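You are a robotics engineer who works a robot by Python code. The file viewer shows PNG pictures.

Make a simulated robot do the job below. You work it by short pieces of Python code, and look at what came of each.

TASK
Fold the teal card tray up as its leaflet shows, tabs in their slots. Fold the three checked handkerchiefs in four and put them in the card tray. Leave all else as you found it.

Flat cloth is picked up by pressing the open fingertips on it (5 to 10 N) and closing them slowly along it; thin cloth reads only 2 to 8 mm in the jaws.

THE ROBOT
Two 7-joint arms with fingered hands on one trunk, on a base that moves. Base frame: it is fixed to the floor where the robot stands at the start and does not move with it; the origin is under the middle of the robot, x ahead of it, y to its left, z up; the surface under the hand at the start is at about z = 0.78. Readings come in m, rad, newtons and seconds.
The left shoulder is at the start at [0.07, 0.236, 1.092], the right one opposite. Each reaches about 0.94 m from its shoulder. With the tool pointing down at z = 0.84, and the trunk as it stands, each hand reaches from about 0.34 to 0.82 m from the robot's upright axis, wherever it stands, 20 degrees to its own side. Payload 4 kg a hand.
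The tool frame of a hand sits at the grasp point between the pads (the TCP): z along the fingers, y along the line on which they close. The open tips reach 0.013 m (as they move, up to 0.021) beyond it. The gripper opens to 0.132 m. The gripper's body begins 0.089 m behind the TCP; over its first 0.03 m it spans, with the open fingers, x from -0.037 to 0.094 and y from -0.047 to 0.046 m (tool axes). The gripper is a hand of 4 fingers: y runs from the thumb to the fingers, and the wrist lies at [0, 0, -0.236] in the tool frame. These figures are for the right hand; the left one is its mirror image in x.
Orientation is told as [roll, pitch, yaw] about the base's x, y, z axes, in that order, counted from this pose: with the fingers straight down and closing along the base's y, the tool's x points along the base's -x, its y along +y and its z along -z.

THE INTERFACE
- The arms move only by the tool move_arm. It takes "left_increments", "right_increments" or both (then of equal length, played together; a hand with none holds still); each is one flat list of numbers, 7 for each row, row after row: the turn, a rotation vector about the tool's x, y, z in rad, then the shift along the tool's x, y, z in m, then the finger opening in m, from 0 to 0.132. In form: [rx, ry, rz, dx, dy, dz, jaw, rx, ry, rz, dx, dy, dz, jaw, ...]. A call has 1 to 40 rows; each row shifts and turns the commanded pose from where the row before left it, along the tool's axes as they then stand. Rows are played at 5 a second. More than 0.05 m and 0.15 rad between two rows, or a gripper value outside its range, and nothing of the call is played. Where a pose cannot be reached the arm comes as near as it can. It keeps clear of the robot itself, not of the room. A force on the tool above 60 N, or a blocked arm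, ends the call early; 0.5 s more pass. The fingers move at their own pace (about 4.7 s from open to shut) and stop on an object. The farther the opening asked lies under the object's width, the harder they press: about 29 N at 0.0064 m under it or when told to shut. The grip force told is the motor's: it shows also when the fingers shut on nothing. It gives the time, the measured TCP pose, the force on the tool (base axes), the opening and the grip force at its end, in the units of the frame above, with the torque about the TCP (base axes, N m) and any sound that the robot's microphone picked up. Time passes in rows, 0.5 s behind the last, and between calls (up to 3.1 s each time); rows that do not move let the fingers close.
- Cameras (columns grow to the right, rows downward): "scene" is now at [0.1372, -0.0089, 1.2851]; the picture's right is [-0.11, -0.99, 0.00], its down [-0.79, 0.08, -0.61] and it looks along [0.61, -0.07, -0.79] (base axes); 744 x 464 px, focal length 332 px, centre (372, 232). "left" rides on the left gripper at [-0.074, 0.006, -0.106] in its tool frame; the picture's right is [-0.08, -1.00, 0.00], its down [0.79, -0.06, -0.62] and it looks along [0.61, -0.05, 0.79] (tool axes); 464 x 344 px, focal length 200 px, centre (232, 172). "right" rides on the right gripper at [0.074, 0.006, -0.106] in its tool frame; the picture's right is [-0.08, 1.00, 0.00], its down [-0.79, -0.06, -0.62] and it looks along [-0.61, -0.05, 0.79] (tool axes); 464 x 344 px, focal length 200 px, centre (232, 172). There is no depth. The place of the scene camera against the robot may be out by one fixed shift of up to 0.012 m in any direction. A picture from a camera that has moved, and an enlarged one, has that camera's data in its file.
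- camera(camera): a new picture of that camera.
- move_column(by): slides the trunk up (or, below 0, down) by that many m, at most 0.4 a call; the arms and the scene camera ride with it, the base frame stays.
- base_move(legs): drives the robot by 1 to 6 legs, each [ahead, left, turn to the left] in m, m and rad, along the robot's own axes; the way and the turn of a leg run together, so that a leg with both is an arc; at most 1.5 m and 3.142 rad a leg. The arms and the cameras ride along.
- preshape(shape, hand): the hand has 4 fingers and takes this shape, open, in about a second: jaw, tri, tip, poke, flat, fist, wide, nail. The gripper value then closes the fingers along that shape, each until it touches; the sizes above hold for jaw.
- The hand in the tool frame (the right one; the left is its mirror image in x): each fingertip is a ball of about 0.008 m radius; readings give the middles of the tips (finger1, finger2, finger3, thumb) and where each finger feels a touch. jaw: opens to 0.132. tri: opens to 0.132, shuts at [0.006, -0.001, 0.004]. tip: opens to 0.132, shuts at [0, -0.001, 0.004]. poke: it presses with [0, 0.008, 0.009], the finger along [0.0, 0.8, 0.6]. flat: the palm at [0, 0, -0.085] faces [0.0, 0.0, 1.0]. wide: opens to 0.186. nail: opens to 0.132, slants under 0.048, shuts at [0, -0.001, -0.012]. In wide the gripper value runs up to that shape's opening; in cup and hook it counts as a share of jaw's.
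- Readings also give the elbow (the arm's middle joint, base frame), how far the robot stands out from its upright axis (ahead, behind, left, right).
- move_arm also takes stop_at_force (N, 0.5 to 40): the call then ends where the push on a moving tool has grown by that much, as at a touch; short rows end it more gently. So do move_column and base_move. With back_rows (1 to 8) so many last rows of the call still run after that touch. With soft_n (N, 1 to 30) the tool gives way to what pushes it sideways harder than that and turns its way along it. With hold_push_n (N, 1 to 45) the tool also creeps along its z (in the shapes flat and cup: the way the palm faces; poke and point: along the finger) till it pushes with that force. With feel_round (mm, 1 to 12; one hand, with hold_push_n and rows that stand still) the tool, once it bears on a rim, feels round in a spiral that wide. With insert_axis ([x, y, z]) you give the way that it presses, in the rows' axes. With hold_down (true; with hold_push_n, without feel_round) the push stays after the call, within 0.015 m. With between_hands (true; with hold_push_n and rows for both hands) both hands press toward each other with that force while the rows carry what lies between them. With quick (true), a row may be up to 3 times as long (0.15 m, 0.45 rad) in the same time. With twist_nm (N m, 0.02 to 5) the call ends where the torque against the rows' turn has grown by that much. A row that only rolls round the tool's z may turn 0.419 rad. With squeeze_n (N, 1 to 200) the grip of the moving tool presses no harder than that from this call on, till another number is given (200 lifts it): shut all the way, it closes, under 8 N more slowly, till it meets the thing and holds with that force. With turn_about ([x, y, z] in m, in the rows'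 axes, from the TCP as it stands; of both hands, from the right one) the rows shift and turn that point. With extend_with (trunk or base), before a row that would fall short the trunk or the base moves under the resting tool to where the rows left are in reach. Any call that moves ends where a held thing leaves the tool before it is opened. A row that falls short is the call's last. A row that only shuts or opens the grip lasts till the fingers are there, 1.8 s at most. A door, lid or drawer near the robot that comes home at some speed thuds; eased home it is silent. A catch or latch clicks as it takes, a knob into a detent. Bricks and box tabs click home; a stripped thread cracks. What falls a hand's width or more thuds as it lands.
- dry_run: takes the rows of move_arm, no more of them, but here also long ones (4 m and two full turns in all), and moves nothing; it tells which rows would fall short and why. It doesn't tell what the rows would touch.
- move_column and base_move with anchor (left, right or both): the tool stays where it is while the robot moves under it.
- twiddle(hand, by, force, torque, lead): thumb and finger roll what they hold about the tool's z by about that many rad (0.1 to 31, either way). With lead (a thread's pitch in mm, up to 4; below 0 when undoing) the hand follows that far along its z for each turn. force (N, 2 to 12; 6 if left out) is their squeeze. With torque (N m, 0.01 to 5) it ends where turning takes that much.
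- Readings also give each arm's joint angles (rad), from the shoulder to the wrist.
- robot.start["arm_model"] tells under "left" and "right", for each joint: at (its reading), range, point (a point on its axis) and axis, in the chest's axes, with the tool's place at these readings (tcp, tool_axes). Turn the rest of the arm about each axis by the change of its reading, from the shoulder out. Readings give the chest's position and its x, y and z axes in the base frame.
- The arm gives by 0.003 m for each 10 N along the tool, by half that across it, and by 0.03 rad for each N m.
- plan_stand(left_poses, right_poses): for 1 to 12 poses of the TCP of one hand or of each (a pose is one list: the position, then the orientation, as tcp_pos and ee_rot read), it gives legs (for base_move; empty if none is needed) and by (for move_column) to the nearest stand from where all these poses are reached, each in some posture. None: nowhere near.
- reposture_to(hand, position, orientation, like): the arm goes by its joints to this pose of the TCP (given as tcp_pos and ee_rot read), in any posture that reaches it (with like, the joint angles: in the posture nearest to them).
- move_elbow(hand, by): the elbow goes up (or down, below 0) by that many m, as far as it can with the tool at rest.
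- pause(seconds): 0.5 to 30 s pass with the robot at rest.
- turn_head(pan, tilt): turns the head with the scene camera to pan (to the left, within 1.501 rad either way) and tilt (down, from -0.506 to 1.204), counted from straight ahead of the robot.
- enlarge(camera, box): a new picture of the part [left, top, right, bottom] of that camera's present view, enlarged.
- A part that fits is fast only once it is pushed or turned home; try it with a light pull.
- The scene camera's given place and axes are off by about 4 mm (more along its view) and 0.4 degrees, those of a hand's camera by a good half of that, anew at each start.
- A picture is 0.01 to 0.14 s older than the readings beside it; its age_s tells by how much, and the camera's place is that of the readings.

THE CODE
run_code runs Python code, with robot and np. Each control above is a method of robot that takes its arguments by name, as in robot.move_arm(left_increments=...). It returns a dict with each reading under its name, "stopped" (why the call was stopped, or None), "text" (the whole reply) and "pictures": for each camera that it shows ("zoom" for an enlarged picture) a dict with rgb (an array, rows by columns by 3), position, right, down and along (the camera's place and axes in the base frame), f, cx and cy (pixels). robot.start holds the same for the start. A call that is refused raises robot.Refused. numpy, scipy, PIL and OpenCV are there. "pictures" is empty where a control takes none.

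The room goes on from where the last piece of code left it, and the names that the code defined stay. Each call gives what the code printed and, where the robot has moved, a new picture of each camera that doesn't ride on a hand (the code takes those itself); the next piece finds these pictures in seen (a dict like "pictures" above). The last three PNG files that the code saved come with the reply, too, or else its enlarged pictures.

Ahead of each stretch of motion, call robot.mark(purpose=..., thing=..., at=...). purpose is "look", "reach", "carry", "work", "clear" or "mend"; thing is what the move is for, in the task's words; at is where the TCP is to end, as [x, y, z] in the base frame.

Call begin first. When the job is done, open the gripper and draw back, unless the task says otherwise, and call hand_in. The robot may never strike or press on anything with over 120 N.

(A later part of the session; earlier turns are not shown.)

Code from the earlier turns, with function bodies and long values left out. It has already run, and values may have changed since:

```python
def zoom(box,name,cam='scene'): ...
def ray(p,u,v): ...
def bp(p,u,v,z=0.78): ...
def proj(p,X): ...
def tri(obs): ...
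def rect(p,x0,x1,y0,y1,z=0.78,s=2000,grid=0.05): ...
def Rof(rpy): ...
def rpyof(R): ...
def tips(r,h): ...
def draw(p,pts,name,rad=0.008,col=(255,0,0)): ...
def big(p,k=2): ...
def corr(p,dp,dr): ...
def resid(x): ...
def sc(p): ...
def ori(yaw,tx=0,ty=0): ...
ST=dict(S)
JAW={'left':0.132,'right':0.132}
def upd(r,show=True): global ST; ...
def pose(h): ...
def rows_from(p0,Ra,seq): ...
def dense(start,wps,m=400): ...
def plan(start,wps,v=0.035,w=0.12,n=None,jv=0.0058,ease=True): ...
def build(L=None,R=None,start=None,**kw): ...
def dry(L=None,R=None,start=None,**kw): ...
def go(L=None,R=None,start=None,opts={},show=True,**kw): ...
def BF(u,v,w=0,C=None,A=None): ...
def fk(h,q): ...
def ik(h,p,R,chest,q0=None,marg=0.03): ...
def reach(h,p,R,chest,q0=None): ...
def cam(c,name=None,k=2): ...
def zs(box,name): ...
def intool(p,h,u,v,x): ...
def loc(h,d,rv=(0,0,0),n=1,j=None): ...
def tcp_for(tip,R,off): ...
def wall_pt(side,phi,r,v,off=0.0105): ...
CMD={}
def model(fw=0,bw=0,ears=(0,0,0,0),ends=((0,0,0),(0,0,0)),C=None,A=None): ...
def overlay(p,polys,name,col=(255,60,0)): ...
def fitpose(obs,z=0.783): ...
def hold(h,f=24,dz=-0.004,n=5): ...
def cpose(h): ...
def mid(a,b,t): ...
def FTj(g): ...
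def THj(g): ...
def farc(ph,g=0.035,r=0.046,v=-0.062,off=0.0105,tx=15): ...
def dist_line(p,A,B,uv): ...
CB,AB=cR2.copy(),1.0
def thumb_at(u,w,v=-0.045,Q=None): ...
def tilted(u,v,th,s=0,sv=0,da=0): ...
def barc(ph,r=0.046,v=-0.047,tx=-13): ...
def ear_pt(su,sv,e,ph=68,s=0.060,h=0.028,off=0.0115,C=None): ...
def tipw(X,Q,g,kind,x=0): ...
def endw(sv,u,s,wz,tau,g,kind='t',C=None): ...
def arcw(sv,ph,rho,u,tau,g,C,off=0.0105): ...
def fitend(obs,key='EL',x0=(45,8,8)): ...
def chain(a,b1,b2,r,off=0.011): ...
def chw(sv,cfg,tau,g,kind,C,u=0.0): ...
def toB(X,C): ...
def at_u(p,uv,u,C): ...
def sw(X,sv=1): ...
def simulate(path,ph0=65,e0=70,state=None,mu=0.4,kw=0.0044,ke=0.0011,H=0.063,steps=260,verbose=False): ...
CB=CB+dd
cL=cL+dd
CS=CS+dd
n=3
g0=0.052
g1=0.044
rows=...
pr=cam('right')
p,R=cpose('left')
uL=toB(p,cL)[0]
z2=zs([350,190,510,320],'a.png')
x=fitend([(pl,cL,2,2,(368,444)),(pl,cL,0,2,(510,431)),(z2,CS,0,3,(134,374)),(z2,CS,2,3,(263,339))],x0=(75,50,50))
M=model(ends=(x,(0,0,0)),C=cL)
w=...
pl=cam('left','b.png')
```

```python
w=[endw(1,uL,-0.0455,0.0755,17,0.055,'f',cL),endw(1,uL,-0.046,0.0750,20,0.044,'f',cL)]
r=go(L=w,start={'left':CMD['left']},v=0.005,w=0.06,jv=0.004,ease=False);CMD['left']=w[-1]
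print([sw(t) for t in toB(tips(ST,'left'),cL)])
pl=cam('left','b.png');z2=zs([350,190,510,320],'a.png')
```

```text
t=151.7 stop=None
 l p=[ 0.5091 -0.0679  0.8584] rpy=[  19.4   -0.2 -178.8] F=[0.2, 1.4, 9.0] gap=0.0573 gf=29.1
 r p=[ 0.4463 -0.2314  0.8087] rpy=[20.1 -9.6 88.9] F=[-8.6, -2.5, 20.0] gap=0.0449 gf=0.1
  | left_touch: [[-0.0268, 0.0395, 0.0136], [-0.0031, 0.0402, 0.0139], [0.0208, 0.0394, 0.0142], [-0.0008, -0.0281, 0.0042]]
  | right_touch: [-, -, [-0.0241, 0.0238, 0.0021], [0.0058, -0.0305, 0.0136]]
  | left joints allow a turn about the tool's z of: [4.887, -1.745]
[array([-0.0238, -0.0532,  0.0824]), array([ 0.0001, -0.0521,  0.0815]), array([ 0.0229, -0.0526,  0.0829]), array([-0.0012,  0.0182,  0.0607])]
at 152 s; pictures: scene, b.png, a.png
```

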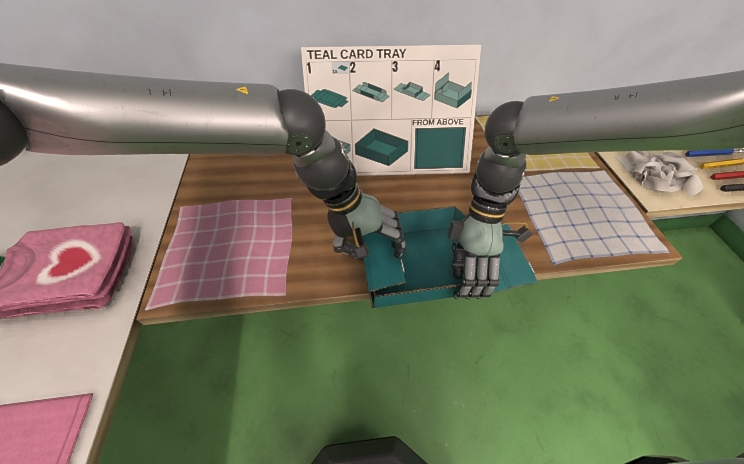

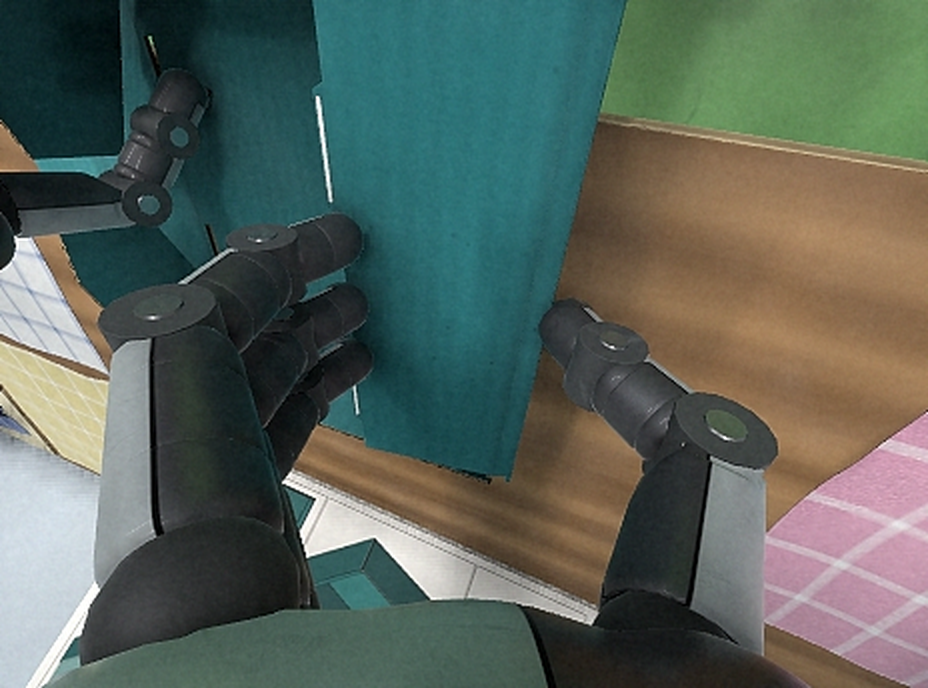

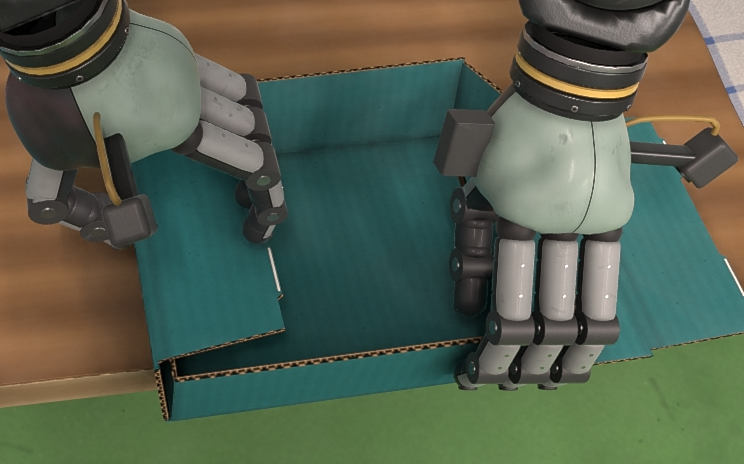

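```python
def pinchw(sv,u,F,T,C):
    F=np.array(F);T=np.array(T);d=np.linalg.norm(F-T);tau=np.degrees(np.arctan2(F[1]-T[1],T[0]-F[0]))
    return endw(sv,u,F[0],F[1],tau,d-0.017,'f',C)
p,R=cpose('left')
w=[pinchw(1,uL,(-0.056,0.072),(0.017,0.056),cL),pinchw(1,uL,(-0.052,0.060),(0.015,0.050),cL),pinchw(1,uL,(-0.044,0.044),(0.0135,0.040),cL)]
print([x[2] for x in w])
r=go(L=w,start={'left':(p,R,0.056)},v=0.005,w=0.06,jv=0.004,ease=False);CMD['left']=w[-1]
print([sw(t) for t in toB(tips(ST,'left'),cL)])
pl=cam('left','b.png');z2=zs([350,190,510,320],'a.png')
```

```text
[np.float64(0.05773285756613353), np.float64(0.05074215821775979), np.float64(0.04063896251668657)]
t=153.7 stop=None
 l p=[ 0.5087 -0.067   0.8355] rpy=[   3.4   -0.2 -178.5] F=[-0.1, 5.7, 11.1] gap=0.0543 gf=29.5
 r p=[ 0.4469 -0.2315  0.8091] rpy=[20.1 -9.5 88.9] F=[-8.0, -3.2, 21.5] gap=0.0432 gf=0.1
  | left_touch: [[-0.0245, 0.0404, 0.0153], [-0.0021, 0.0389, 0.0137], [0.0207, 0.0389, 0.0131], [-0.0003, -0.0209, -0.0004]]
  | right_touch: [-, -, [-0.0238, 0.0233, 0.0023], [0.0057, -0.0319, 0.014]]
  | left joints allow a turn about the tool's z of: [4.887, -1.571]
[array([-0.0231, -0.0517,  0.0474]), array([-0.0018, -0.0527,  0.0479]), array([ 0.0226, -0.0517,  0.0476]), array([-0.0007,  0.0149,  0.0491])]
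at 154 s; pictures: scene, b.png, a.png
```

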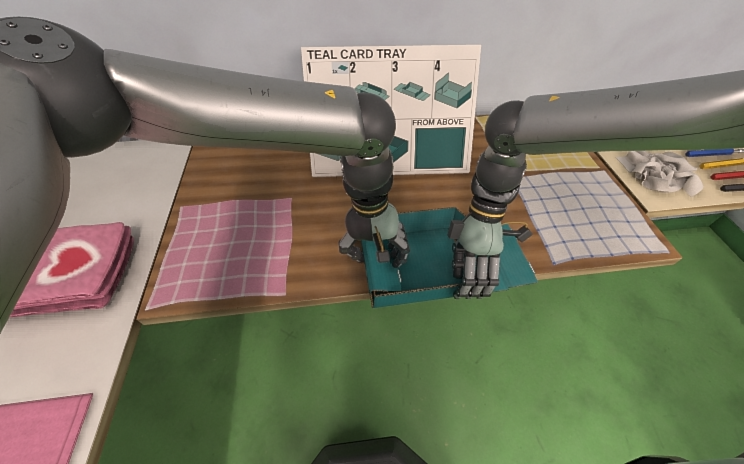

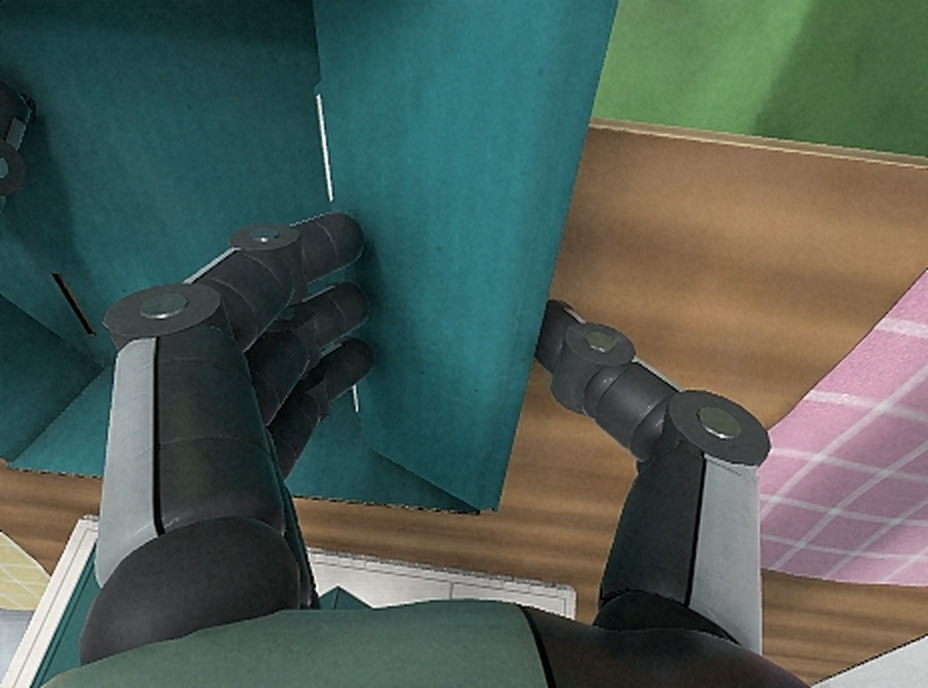

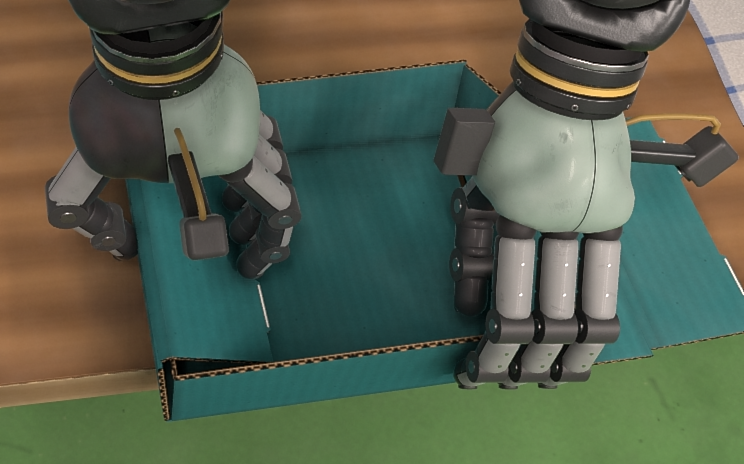

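```python
w=[pinchw(1,uL,(-0.054,0.045),(0.019,0.037),cL),pinchw(1,uL,(-0.049,0.039),(0.0175,0.027),cL)]
print([x[2] for x in w])
r=go(L=w[:1],start={'left':CMD['left']},v=0.005,w=0.06,jv=0.005,ease=False);CMD['left']=w[0]
print([sw(t) for t in toB(tips(ST,'left'),cL)])
r=go(L=w[1:],start={'left':CMD['left']},v=0.004,w=0.06,jv=0.003,ease=False);CMD['left']=w[-1]
print([sw(t) for t in toB(tips(ST,'left'),cL)])
pl=cam('left','b.png');z2=zs([350,190,510,320],'a.png');pr=cam('right','c.png')
```

```text
[np.float64(0.05643704787094862), np.float64(0.05057403347440495)]
t=158.5 stop=None
 l p=[ 0.5088 -0.0713  0.8319] rpy=[   6.2   -0.4 -178.6] F=[-0.5, 3.3, 4.1] gap=0.0555 gf=0.1
 r p=[ 0.4469 -0.2315  0.8089] rpy=[20.1 -9.6 88.9] F=[-7.4, -1.9, 20.7] gap=0.0439 gf=0.0
  | left_touch: [-, -, [0.023, 0.0346, 0.0109], [0.001, -0.0235, 0.0019]]
  | right_touch: [-, -, [-0.0244, 0.0236, 0.0013], [0.0061, -0.0311, 0.0133]]
  | left joints allow a turn about the tool's z of: [4.887, -1.571]
[array([-0.0232, -0.0561,  0.0457]), array([-0.0008, -0.0573,  0.0462]), array([ 0.022 , -0.0572,  0.0469]), array([-0.0009,  0.0133,  0.0424])]
t=159.8 stop=None
 l p=[ 0.5086 -0.0683  0.8235] rpy=[  10.2   -0.5 -178.5] F=[-0.5, 3.4, 2.8] gap=0.0487 gf=7.2
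 r p=[ 0.4471 -0.2315  0.809 ] rpy=[20.  -9.6 88.9] F=[-7.5, -2.2, 20.9] gap=0.0437 gf=0.1
  | left_touch: [[-0.0225, 0.031, 0.0099], [0.0001, 0.0293, 0.01], [0.0225, 0.0292, 0.0103], [-0.0004, -0.0219, 0.004]]
  | right_touch: [-, -, [-0.0243, 0.0241, 0.0018], [0.0063, -0.0313, 0.0124]]
  | left joints allow a turn about the tool's z of: [4.887, -1.745]
[array([-0.0233, -0.0498,  0.0405]), array([-0.0009, -0.0493,  0.0406]), array([ 0.0219, -0.0494,  0.0393]), array([-0.0012,  0.0135,  0.031 ])]
at 160 s; pictures: scene, b.png, a.png, c.png
```

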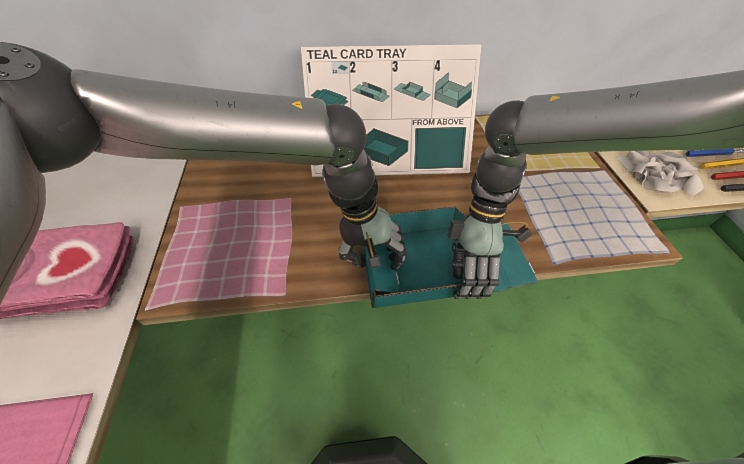

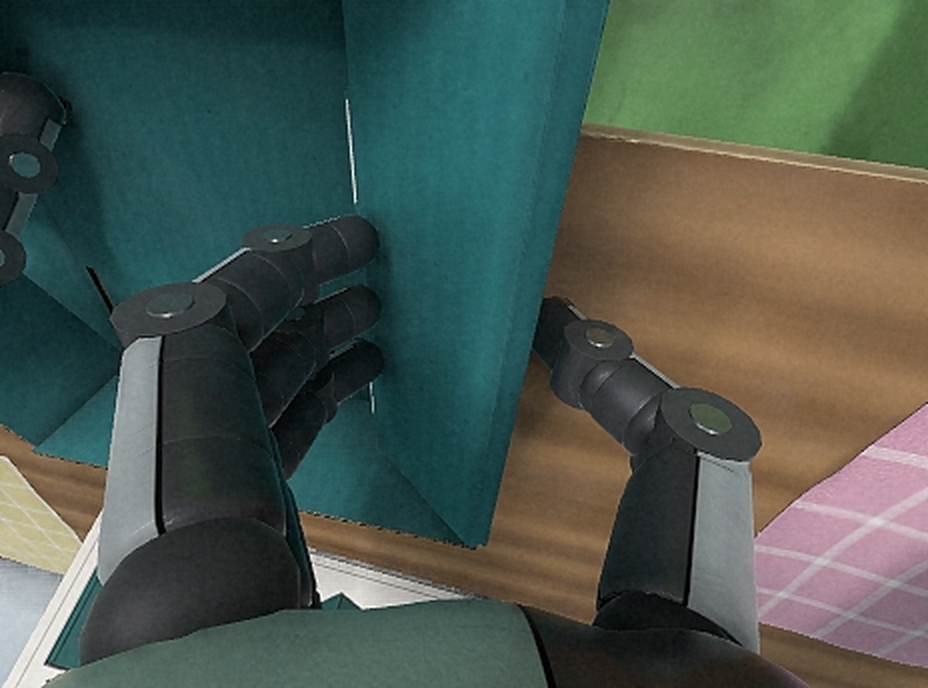

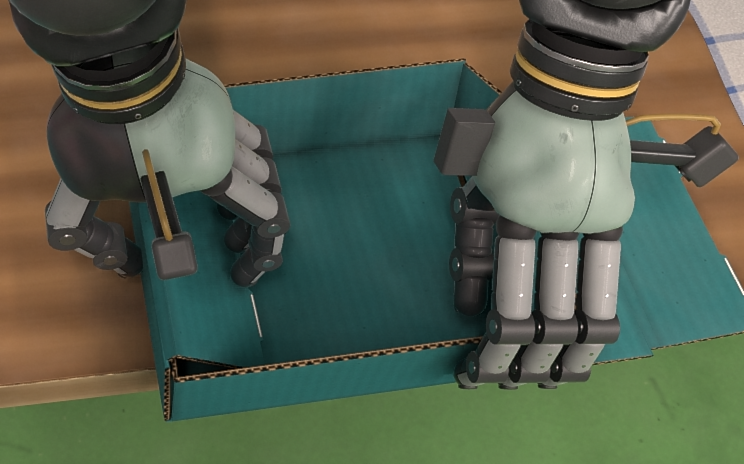

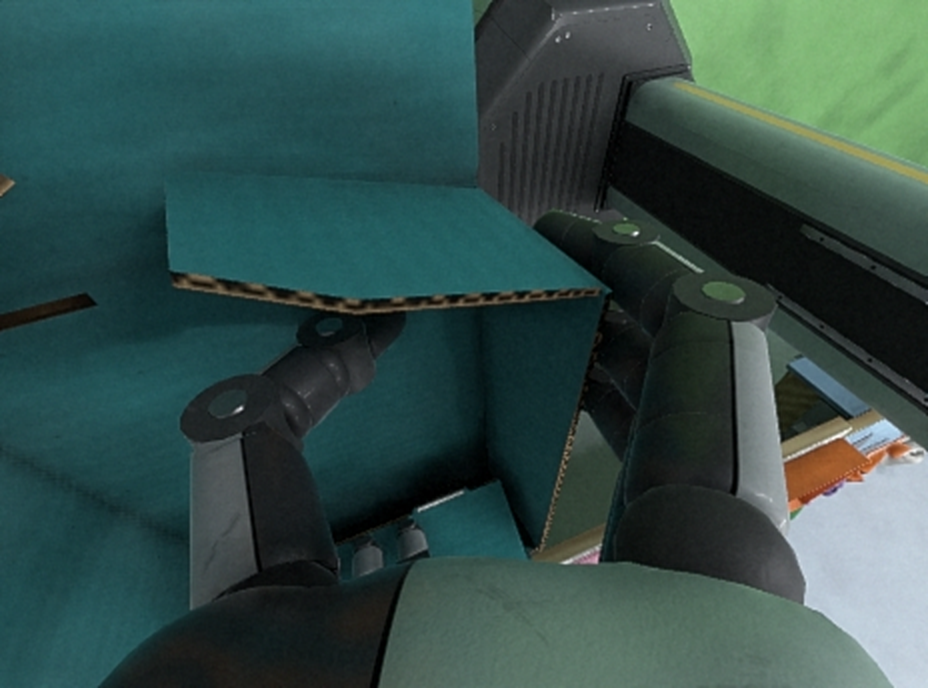

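```python
w=[pinchw(1,uL,(-0.039,0.034),(0.014,0.028),cL),pinchw(1,uL,(-0.029,0.029),(0.0135,0.026),cL),pinchw(1,uL,(-0.021,0.026),(0.0135,0.025),cL)]
print([x[2] for x in w])
r=go(L=w,start={'left':CMD['left']},v=0.004,w=0.06,jv=0.004,ease=False);CMD['left']=w[-1]
print([sw(t) for t in toB(tips(ST,'left'),cL)])
pl=cam('left','b.png');z2=zs([350,190,510,320],'a.png');zr=zoom([130,210,290,290],'c.png','right')
```

```text
[np.float64(0.03633854141237835), np.float64(0.025605750785545375), np.float64(0.017514489710844634)]
t=162.3 stop=None
 l p=[ 0.5087 -0.058   0.8162] rpy=[   1.9   -0.1 -178.6] F=[0.2, 2.9, 2.9] gap=0.0286 gf=23.5
 r p=[ 0.4471 -0.2315  0.8091] rpy=[20.  -9.6 88.9] F=[-7.2, -1.6, 20.5] gap=0.0432 gf=0.0
  | left_touch: [[-0.023, 0.0179, 0.007], [-0.0001, 0.0176, 0.0073], [0.0232, 0.0172, 0.0068], [0.0002, -0.0106, 0.0016]]
  | right_touch: [-, -, [-0.0238, 0.0232, 0.0016], [0.0059, -0.0309, 0.0141]]
  | left joints allow a turn about the tool's z of: [4.887, -1.571]
[array([-0.0243, -0.0277,  0.0278]), array([-0.0009, -0.0263,  0.0287]), array([ 0.022 , -0.0262,  0.0277]), array([-0.0012,  0.0131,  0.0298])]
at 162 s; pictures: scene, b.png, a.png, c.png
```

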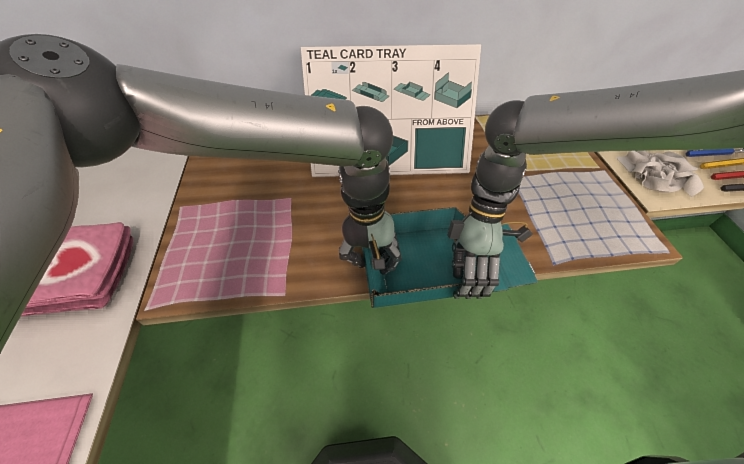

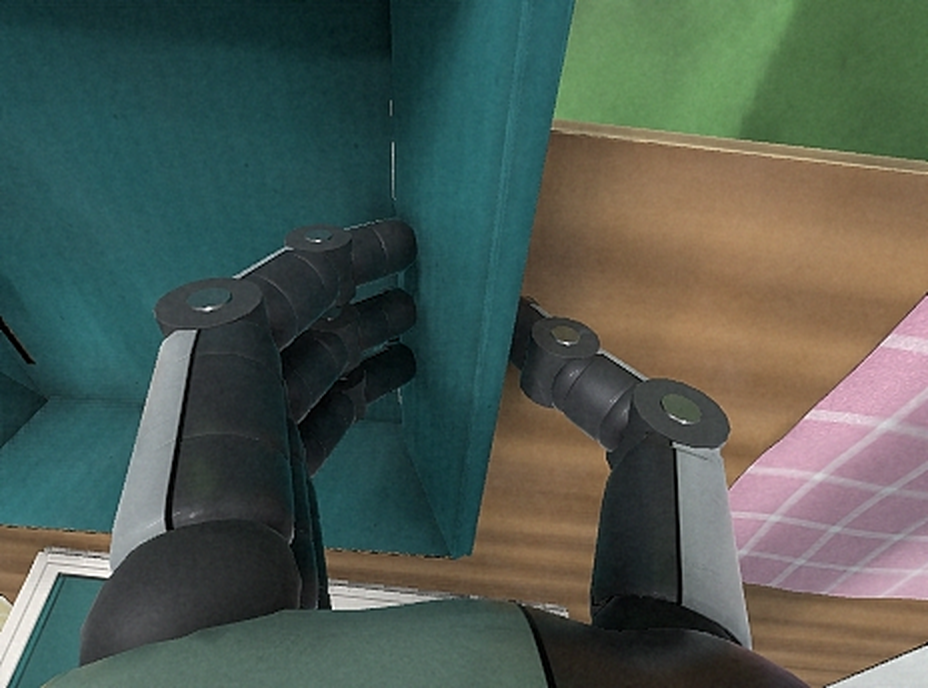

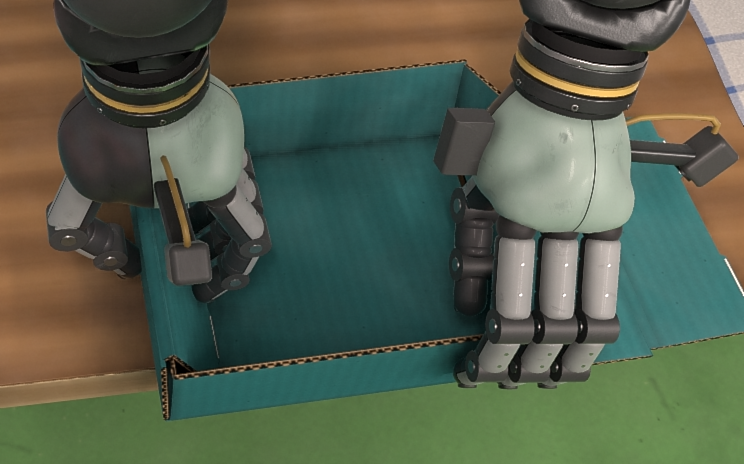

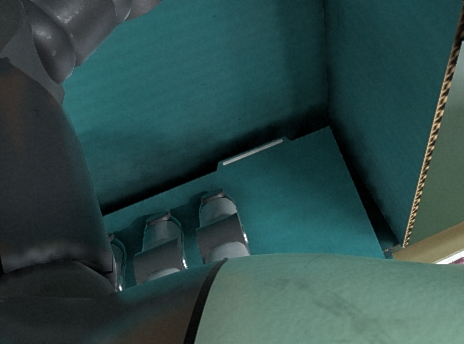

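```python
z3=zs([362,275,412,315],'a.png');zl=zoom([180,180,260,290],'b.png','left');zr=zoom([210,225,290,285],'c.png','right')
print(r['text'])
```

```text
time: 162.3
left_tcp_pos: [0.5087, -0.058, 0.8162]
left_ee_rot: [0.033, -0.001, -3.117]
left_force: [0.2, 2.9, 2.9]
left_torque: [0.07, -0.03, -0.02]
left_finger_gap: 0.0286
left_finger_force: 23.5
left_shape: jaw
left_fingertips: [[-0.0235, 0.0235, 0.0047], [-0.0001, 0.0223, 0.0037], [0.0228, 0.0223, 0.0047], [-0.0001, -0.017, 0.0013]]
left_touch: [[-0.023, 0.0179, 0.007], [-0.0001, 0.0176, 0.0073], [0.0232, 0.0172, 0.0068], [0.0002, -0.0106, 0.0016]]
left_joint angles: [1.733, -0.016, -2.009, 1.459, -1.115, 0.213, 1.515]
left_elbow: [0.414, 0.2008, 1.2361]
right_tcp_pos: [0.4471, -0.2315, 0.8091]
right_ee_rot: [0.349, -0.168, 1.552]
right_force: [-7.2, -1.6, 20.5]
right_torque: [-0.11, -0.44, -0.04]
right_finger_gap: 0.0432
right_finger_force: 0.0
right_shape: jaw
right_fingertips: [[0.0222, 0.0301, 0.0058], [0.0006, 0.0296, 0.0055], [-0.0232, 0.0297, 0.0055], [0.0001, -0.0295, 0.0029]]
right_touch: [-, -, [-0.0238, 0.0232, 0.0016], [0.0059, -0.0309, 0.0141]]
right_joint angles: [1.789, 0.709, -2.187, 1.714, -1.14, 0.478, -0.62]
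right_elbow: [0.3479, -0.4421, 1.2349]
left joints allow a turn about the tool's z of: [4.887, -1.571]
trunk travel left (down, up): [-0.672, 0.268]
robot x, y, heading: [0.0006, 0.001, 0.0]
stands out: [0.59, 0.29, 0.3, 0.53]
chest position: [0.0018, -0.0005, 1.1924]
chest axes: [[1.0, -0.0001, -0.0012], [0.0001, 1.0, 0.0003], [0.0012, -0.0003, 1.0]]
head pan, tilt: [-0.106, 0.908]
at 162 s; pictures: a.png, b.png, c.png
```

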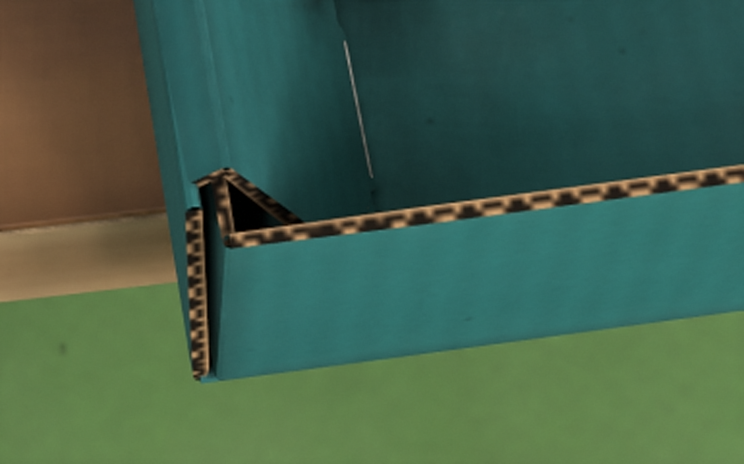

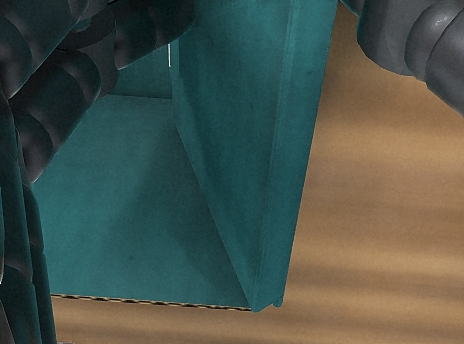

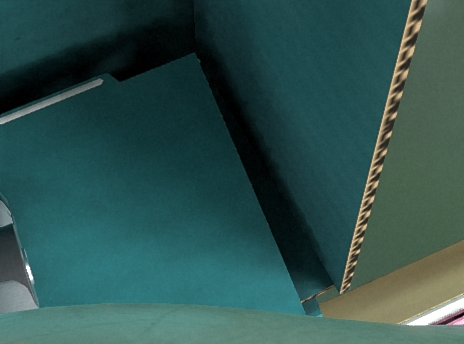

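```python
zl2=zoom([165,20,235,120],'b.png','left')
def scn(p): return corr(p,np.array([0,0,0.0]),np.zeros(3))
for nm,p,uv,u,C in(('R corner',zr,(196,54),-0.081,CB),('R tabcorner',zr,(108,74),-0.061,CB),('R white',zr,(102,82),-0.059,CB),('R basecorner',zr,(194,22),-0.086,CB),('S white front',z3,(372,178),-0.059,CS),('S white back',z3,(345,40),-0.033,CS),('S crease2',z3,(226,170),-0.084,CS),('S crease1',z3,(195,183),-0.084,CS),('S outer top',z3,(195,211),-0.089,CS),('S wall top',z3,(229,240),-0.091,CS),('S outer bot',z3,(200,378),-0.089,CS),
   ('L back corner',zl,(174,125),0.081,cL),('L crease2',zl,(255,310),0.084,cL),('L white front',pl,(391,100),-0.059,cL),('L white back',pl,(393,197),-0.033,cL)):
    print(nm,sw(at_u(p,uv,u,C)))
X,res=tri([(corr(zr,cL-CB,np.zeros(3)),102,82),(corr(z3,cL-CS,np.zeros(3)),372,178),(pl,391,100)]);print(sw(toB(X,cL)),res)
for bw in(84,87,90,93,96):
    M=model(bw=bw,C=cL);print(bw,round(dist_line(zl,M['B'][2],M['B'][3],(150,302)),1),round(dist_line(zl,M['B'][0],M['B'][1],(140,96)),1))
```

```text
R corner [-0.081  -0.0354  0.0097]
R tabcorner [-0.061  -0.0426  0.01  ]
R white [-0.059  -0.0457  0.0125]
R basecorner [-0.086  -0.0212 -0.0039]
S white front [-0.059  -0.0313  0.0108]
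S white back [-0.033  -0.0304  0.0132]
S crease2 [-0.084  -0.0022  0.067 ]
S crease1 [-0.084   0.0027  0.0639]
S outer top [-0.089   0.0033  0.0643]
S wall top [-0.091  -0.0018  0.0572]
S outer bot [-0.089   0.0023  0.0044]
L back corner [ 0.081  -0.0277  0.0158]
L crease2 [ 0.084  -0.0002  0.067 ]
L white front [-0.059  -0.0289  0.0188]
L white back [-0.033  -0.0298  0.0146]
[-0.0583 -0.0315  0.007 ] [np.float64(0.0019296102328737396), np.float64(0.0011195359707086472), np.float64(0.0009707481538556575)]
84 -7.3 0.1
87 -12.1 0.1
90 -17.7 0.1
93 -24.1 0.1
96 -31.3 0.1
at 162 s; pictures: b.png
```

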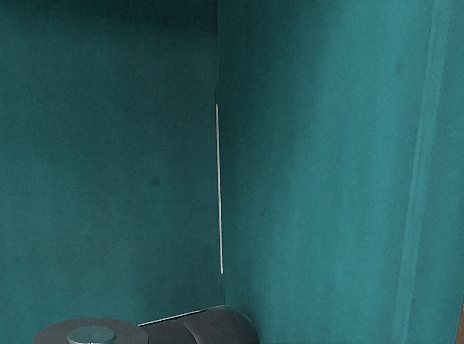

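```python
w=[pinchw(1,uL,(-0.016,0.022),(0.012,0.022),cL)]
r=go(L=w,start={'left':CMD['left']},v=0.002,w=0.06,jv=0.003,ease=False);CMD['left']=w[-1]
print([sw(t) for t in toB(tips(ST,'left'),cL)])
pl=cam('left','b.png');z3=zs([362,275,412,315],'a.png')
```

```text
t=163.2 stop=None
 l p=[ 0.5086 -0.0564  0.8147] rpy=[   0.6    0.  -178.8] F=[0.4, 2.5, 9.7] gap=0.0269 gf=28.6
 r p=[ 0.447  -0.2315  0.8091] rpy=[20.  -9.6 88.9] F=[-6.7, -1.9, 20.5] gap=0.0433 gf=0.0
  | left_touch: [[-0.0227, 0.0168, 0.0071], [0.0004, 0.0158, 0.0065], [0.0231, 0.0161, 0.0066], [0.0003, -0.0093, 0.0008]]
  | right_touch: [-, -, [-0.0241, 0.0225, 0.0017], [0.0068, -0.0306, 0.014]]
  | left joints allow a turn about the tool's z of: [4.887, -1.571]
[array([-0.0239, -0.0243,  0.0258]), array([-0.0015, -0.0242,  0.0264]), array([ 0.0218, -0.0236,  0.0258]), array([-0.0008,  0.0125,  0.0289])]
at 163 s; pictures: scene, b.png, a.png
```

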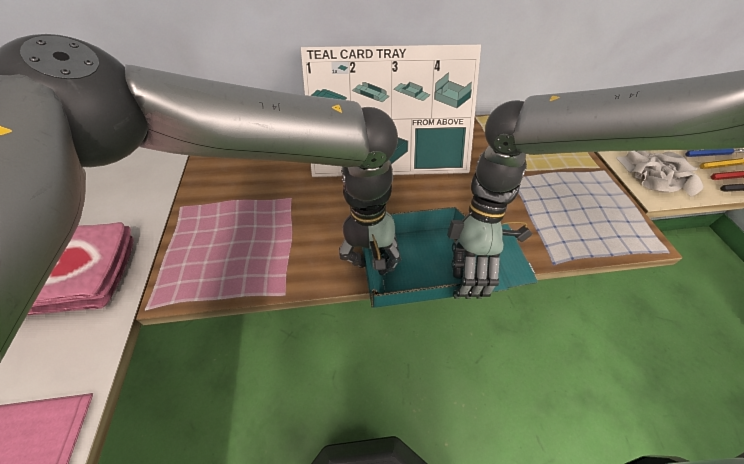

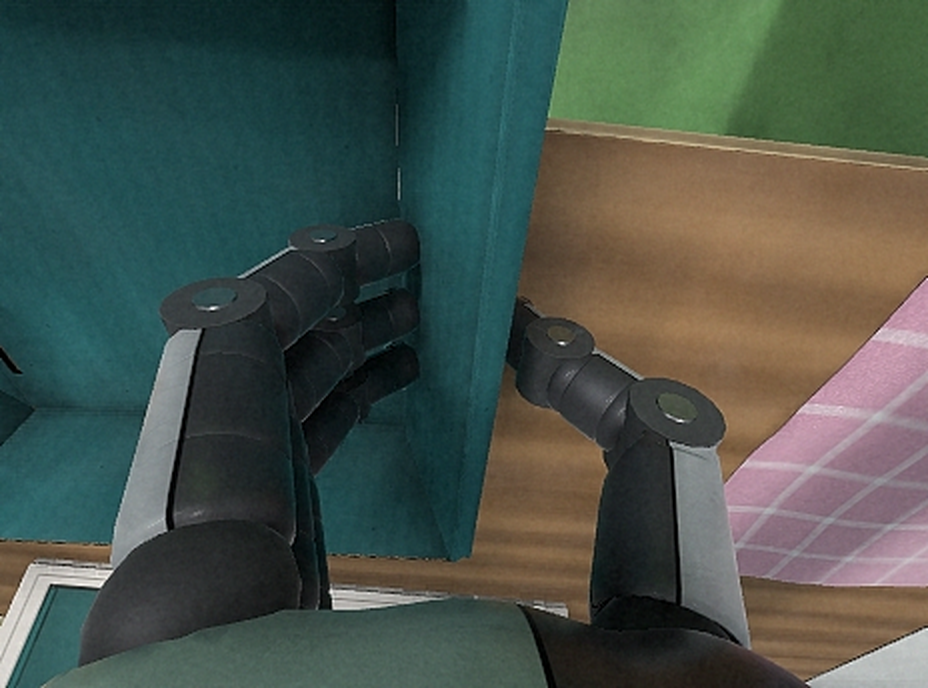

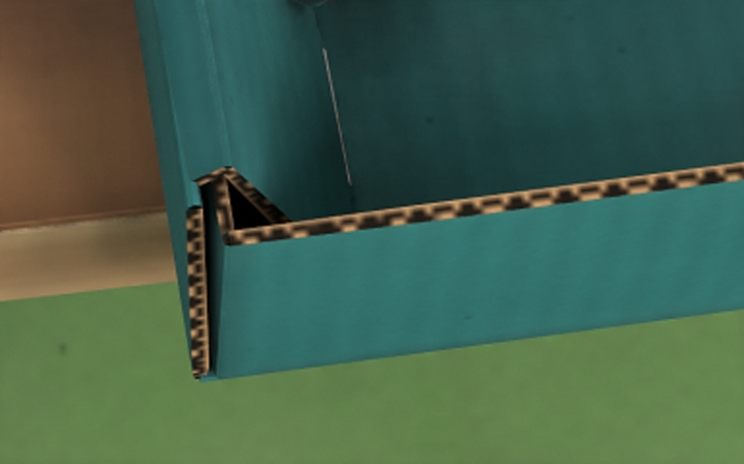

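```python
for mu in(0.5,0.65,0.8,1.0):
    print(mu,[simulate([(43,20),(75,20),(99,19),(94,52),(95,77)],ph0,steps=500,mu=mu)[-1][1:] for ph0 in(69,65)])
z2=zs([350,190,510,320],'a.png')
overlay(z2,model(fw=88,bw=86,ears=(90,70,90,68),ends=((87,61,98),(0,0,0)),C=CS),'a.png')
overlay(pl,model(fw=88,bw=86,ears=(90,70,90,68),ends=((87,61,98),(0,0,0)),C=cL),'b.png')
```

```text
0.5 [([76.0, 113.0], np.float64(4.9)), ([73.0, 118.0], np.float64(7.0))]
0.65 [([73.0, 113.0], np.float64(16.7)), ([70.0, 116.0], np.float64(23.9))]
0.8 [([70.0, 112.0], np.float64(32.6)), ([68.0, 114.0], np.float64(45.0))]
1.0 [([69.0, 111.0], np.float64(48.7)), ([67.0, 113.0], np.float64(41.0))]
at 163 s; pictures: a.png, b.png
```

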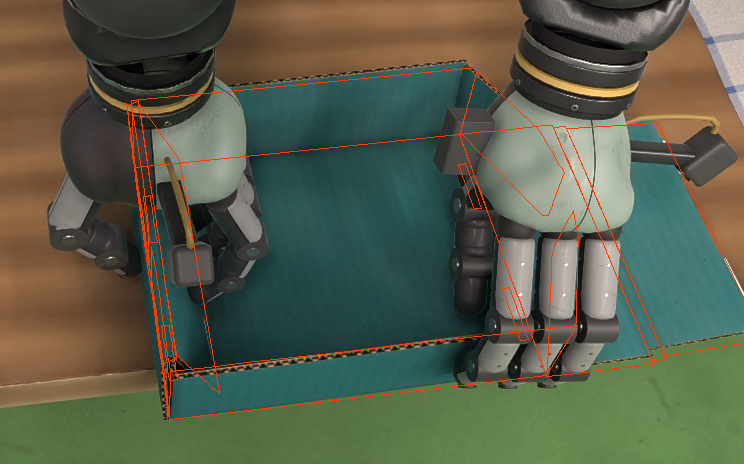

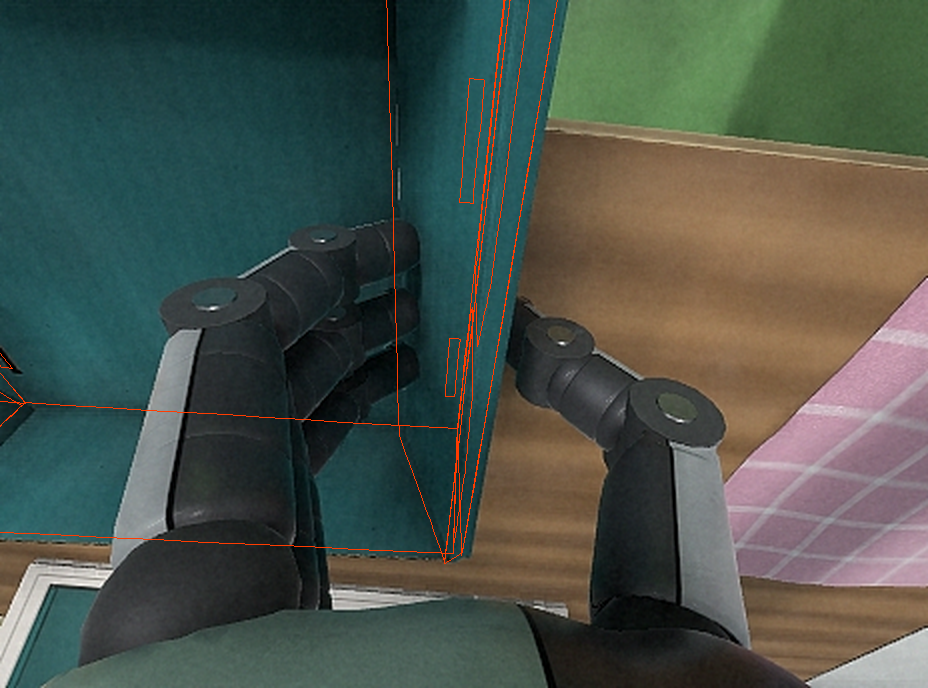

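```python
p,R=cpose('right');pm=pose('right')[0]
Qb=ori(90+AB+1,18,4)
FB0=BF(0.030,-0.070,0.0115)
Rw=[(pm+[-0.004,0,0.012],R,0.056),(BF(-0.072,-0.078,0.085),ori(91,-12,8),0.068),tipw(FB0+[-0.005,-0.003,0.062],ori(92,14,5),0.08,'f')]
robot.mark(purpose='mend',thing='back wall of the teal card tray',at=[float(v) for v in tipw(FB0,Qb,0.08,'f')[0]])
dry(None,Rw+[tipw(FB0,Qb,0.08,'f')])
r=go(None,Rw,start={'right':(p,R,0.044)},v=0.02);CMD['right']=Rw[-1]
z2=zs([350,190,510,320],'a.png');pr=cam('right');overlay(pr,model(fw=86,bw=85,ears=(90,70,90,68),ends=((87,61,98),(0,0,0))),'b.png')
```

```text
13 rows: every row is in reach
right fingertips at the last pose, as now bent (base frame): [[0.565, -0.247, 0.793], [0.564, -0.224, 0.794], [0.563, -0.201, 0.795], [0.619, -0.222, 0.814]]
t=166.6 stop=None
 l p=[ 0.5091 -0.0568  0.8145] rpy=[   0.6   -0.1 -178.8] F=[-1.9, 2.9, 10.0] gap=0.0269 gf=28.9
 r p=[ 0.5873 -0.227   0.8765] rpy=[-14.   -4.5  92.6] F=[-0.6, 0.3, 0.4] gap=0.0787 gf=0.1
  | left_touch: [[-0.0233, 0.016, 0.007], [0.0004, 0.0158, 0.0061], [0.0227, 0.0156, 0.0056], [0.0, -0.0092, 0.0013]]
  | right joints allow a turn about the tool's z of: [3.665, -2.443]
at 167 s; pictures: scene, a.png, b.png
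```

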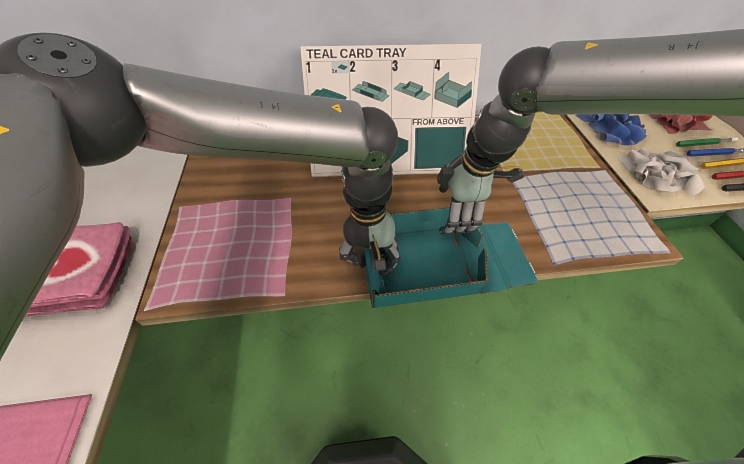

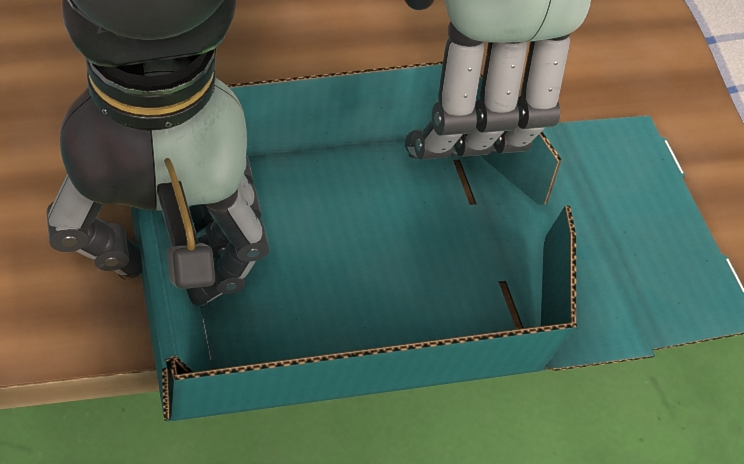

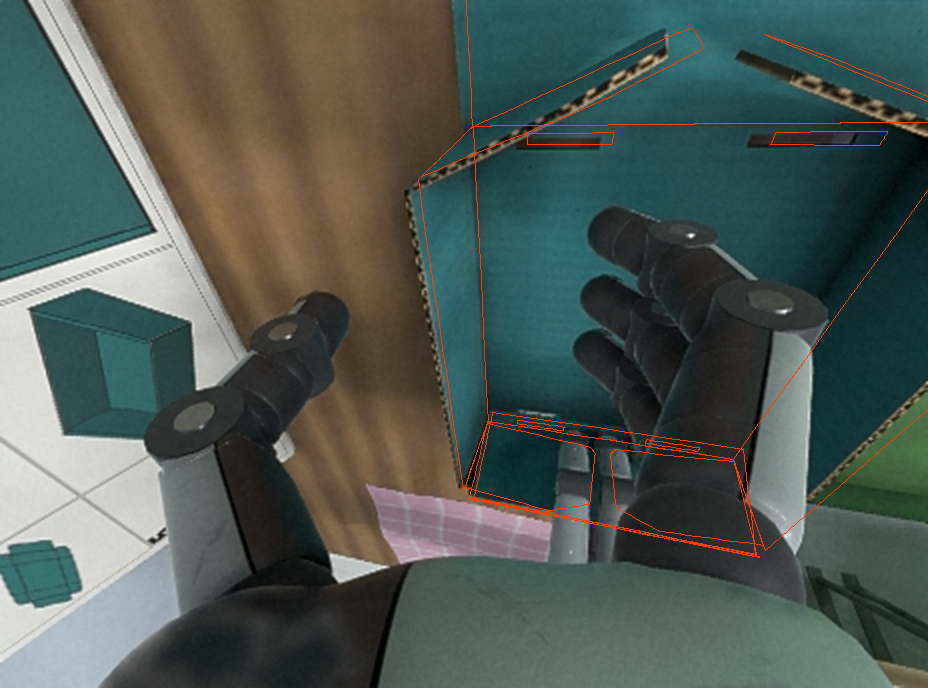

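```python
c2,a2=fitpose([(pr,518,145,(0.064,-0.1018)),(pr,601,144,(0.029,-0.1018)),(pr,750,141,(-0.029,-0.1018)),(pr,853,139,(-0.064,-0.1018))],0.7855)
c3,a3=fitpose([(z2,456,161,(0.064,-0.1018)),(z2,473,204,(0.029,-0.1018)),(z2,503,282,(-0.029,-0.1018)),(z2,167,419,(-0.089,0.1095))])
AB=2.2;dd=c3-CS;print(dd)
CS=c3;cL=cL+dd*[1,1,0];CB=c2+[(AB-a2)*np.pi/180*-0.1018,0,0.0025];print(CB,cL)
for bw in(80,83,86,89):
    M=model(bw=bw);print(bw,round(dist_line(pr,M['B'][2],M['B'][3],(425,290)),1))
Qb=ori(90+AB,18,3)
FB0=BF(0.030,-0.068,0.0125)
Rw=[tipw(FB0+[0,0,0.02],Qb,0.08,'f'),tipw(FB0,Qb,0.08,'f')]
r=go(None,Rw,start={'right':CMD['right']},v=0.016);CMD['right']=Rw[-1]
r=upd(robot.move_arm(right_increments=loc('right',[0,0,-0.004],n=2)+loc('right',[0,0,0],n=4),hold_push_n=18))
print([toB(t,CB) for t in tips(ST,'right')])
pr=cam('right');overlay(pr,model(fw=89,bw=85,ears=(90,70,90,68),ends=((87,61,98),(0,0,0))),'b.png')
```

```text
fit [ 0.5182 -0.153   2.0839] res mm [ 2.2  0.2  1.9 -0.  -1.2 -0.1 -3.  -0.1]
fit [ 0.5148 -0.1565  1.7609] res mm [ 1.3 -1.4  0.4 -0.6 -0.4  0.2 -1.3  1.7]
[0.0033 0.0015 0.    ]
[ 0.518  -0.153   0.7855] [ 0.5148 -0.1596  0.7845]
80 14.2
83 7.9
86 1.1
89 -5.9
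t=168.2 stop=None
 l p=[ 0.5091 -0.057   0.8144] rpy=[   0.6   -0.1 -178.8] F=[-1.8, 2.6, 9.9] gap=0.0270 gf=29.4
 r p=[ 0.5969 -0.2199  0.8182] rpy=[-18.   -2.5  92.7] F=[-0.3, -0.1, 0.0] gap=0.0788 gf=0.0
  | left_touch: [[-0.0226, 0.0152, 0.0058], [-0.0001, 0.0158, 0.0058], [0.0222, 0.0162, 0.0059], [0.0003, -0.0099, 0.0012]]
  | right joints allow a turn about the tool's z of: [3.665, -2.618]
t=169.7 stop=None
 l p=[ 0.509  -0.0569  0.8144] rpy=[   0.7    0.  -178.8] F=[0.5, 0.7, 8.8] gap=0.0270 gf=28.7
 r p=[ 0.5976 -0.2189  0.8141] rpy=[-17.   -1.7  92.5] F=[-4.1, -0.5, 18.5] gap=0.0793 gf=0.0
  | left_touch: [[-0.0222, 0.0159, 0.0056], [0.0001, 0.0159, 0.0056], [0.0233, 0.0155, 0.0062], [-0.0005, -0.0087, 0.0014]]
  | right_touch: [[0.0264, 0.0497, 0.0141], [0.0052, 0.0496, 0.0142], -, -]
  | right joints allow a turn about the tool's z of: [3.84, -2.618]
[array([ 0.0324, -0.0912,  0.0089]), array([ 0.0328, -0.0686,  0.0094]), array([ 0.0326, -0.0449,  0.0107]), array([ 0.1249, -0.0691,  0.0393])]
at 170 s; pictures: scene, b.png
```

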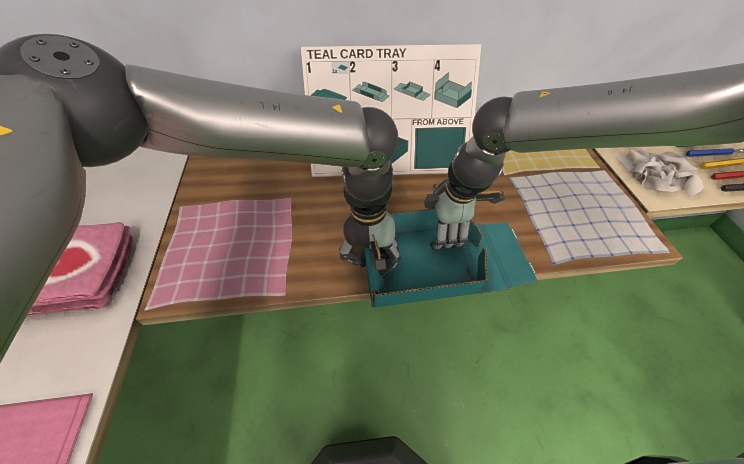

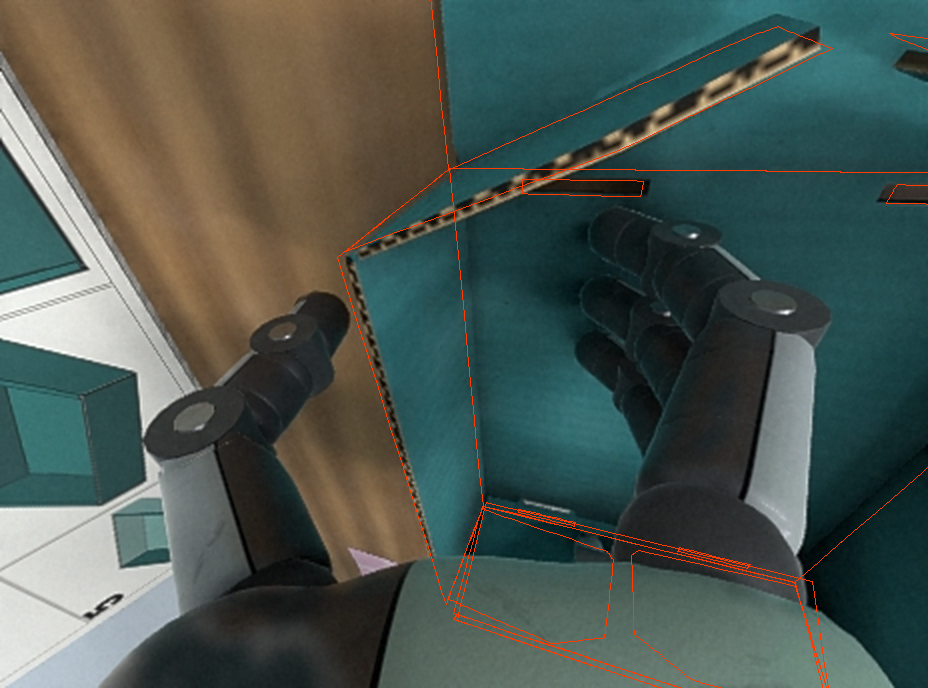

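```python
uL=toB(pose('left')[0],cL)[0];print(uL,[sw(t) for t in toB(tips(ST,'left'),cL)])
w=[pinchw(1,uL,(-0.036,0.031),(0.012,0.028),cL)]
r=go(L=w,start={'left':CMD['left']},v=0.004,w=0.06,jv=0.005,ease=False);CMD['left']=w[-1]
n=6;g0=0.08;g1=0.056;rows=[]
for i in range(n): rows+=[0,0,0,0,(g0-g1)/2/n,0.0005/n,g0+(g1-g0)*(i+1)/n]
r=upd(robot.move_arm(right_increments=rows));JAW['right']=g1
print([toB(t,CB) for t in tips(ST,'right')])
pr=cam('right');overlay(pr,model(fw=89,bw=90,ears=(90,70,90,68),ends=((87,61,98),(0,0,0))),'b.png');z3=zs([362,275,412,315],'a.png');pl=cam('left','c.png')
```

```text
-0.0018602984517241405 [array([-0.0247, -0.0244,  0.0258]), array([-0.002 , -0.0251,  0.0265]), array([ 0.0206, -0.026 ,  0.0256]), array([-0.0013,  0.0106,  0.0285])]
t=171.2 stop=None
 l p=[ 0.5093 -0.0635  0.819 ] rpy=[   3.6   -0.4 -177.8] F=[0.3, 3.5, 1.3] gap=0.0316 gf=0.3
 r p=[ 0.598  -0.2188  0.8146] rpy=[-16.9  -1.4  92.5] F=[-4.2, -0.6, 18.6] gap=0.0802 gf=0.0
  | left_touch: [-, [-0.0006, 0.0155, 0.0075], [0.0229, 0.0158, 0.0075], [0.0003, -0.0151, 0.0032]]
  | right_touch: [[0.0272, 0.0497, 0.0132], [0.0043, 0.05, 0.0147], -, -]
  | left joints allow a turn about the tool's z of: [4.887, -1.571]
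t=173.0 stop=None
 l p=[ 0.5087 -0.0632  0.8173] rpy=[   3.5   -0.6 -177.7] F=[-1.6, 4.9, -0.9] gap=0.0303 gf=0.1
 r p=[ 0.5917 -0.22    0.8096] rpy=[-18.4  -1.9  92.8] F=[5.4, -2.5, 15.1] gap=0.0530 gf=0.1
  | left_touch: [[-0.0229, 0.0172, 0.0077], [-0.0006, 0.0161, 0.0069], [0.0239, 0.016, 0.0055], [-0.0001, -0.0113, 0.0021]]
  | right_touch: [[0.0281, 0.0303, 0.0135], [0.0053, 0.0317, 0.0139], [-0.0177, 0.0337, 0.0137], -]
  | right joints allow a turn about the tool's z of: [3.665, -2.618]
[array([ 0.0427, -0.0926,  0.0086]), array([ 0.042 , -0.0699,  0.0088]), array([ 0.0408, -0.0462,  0.0096]), array([ 0.1082, -0.0694,  0.0325])]
at 173 s; pictures: scene, b.png, a.png, c.png
```

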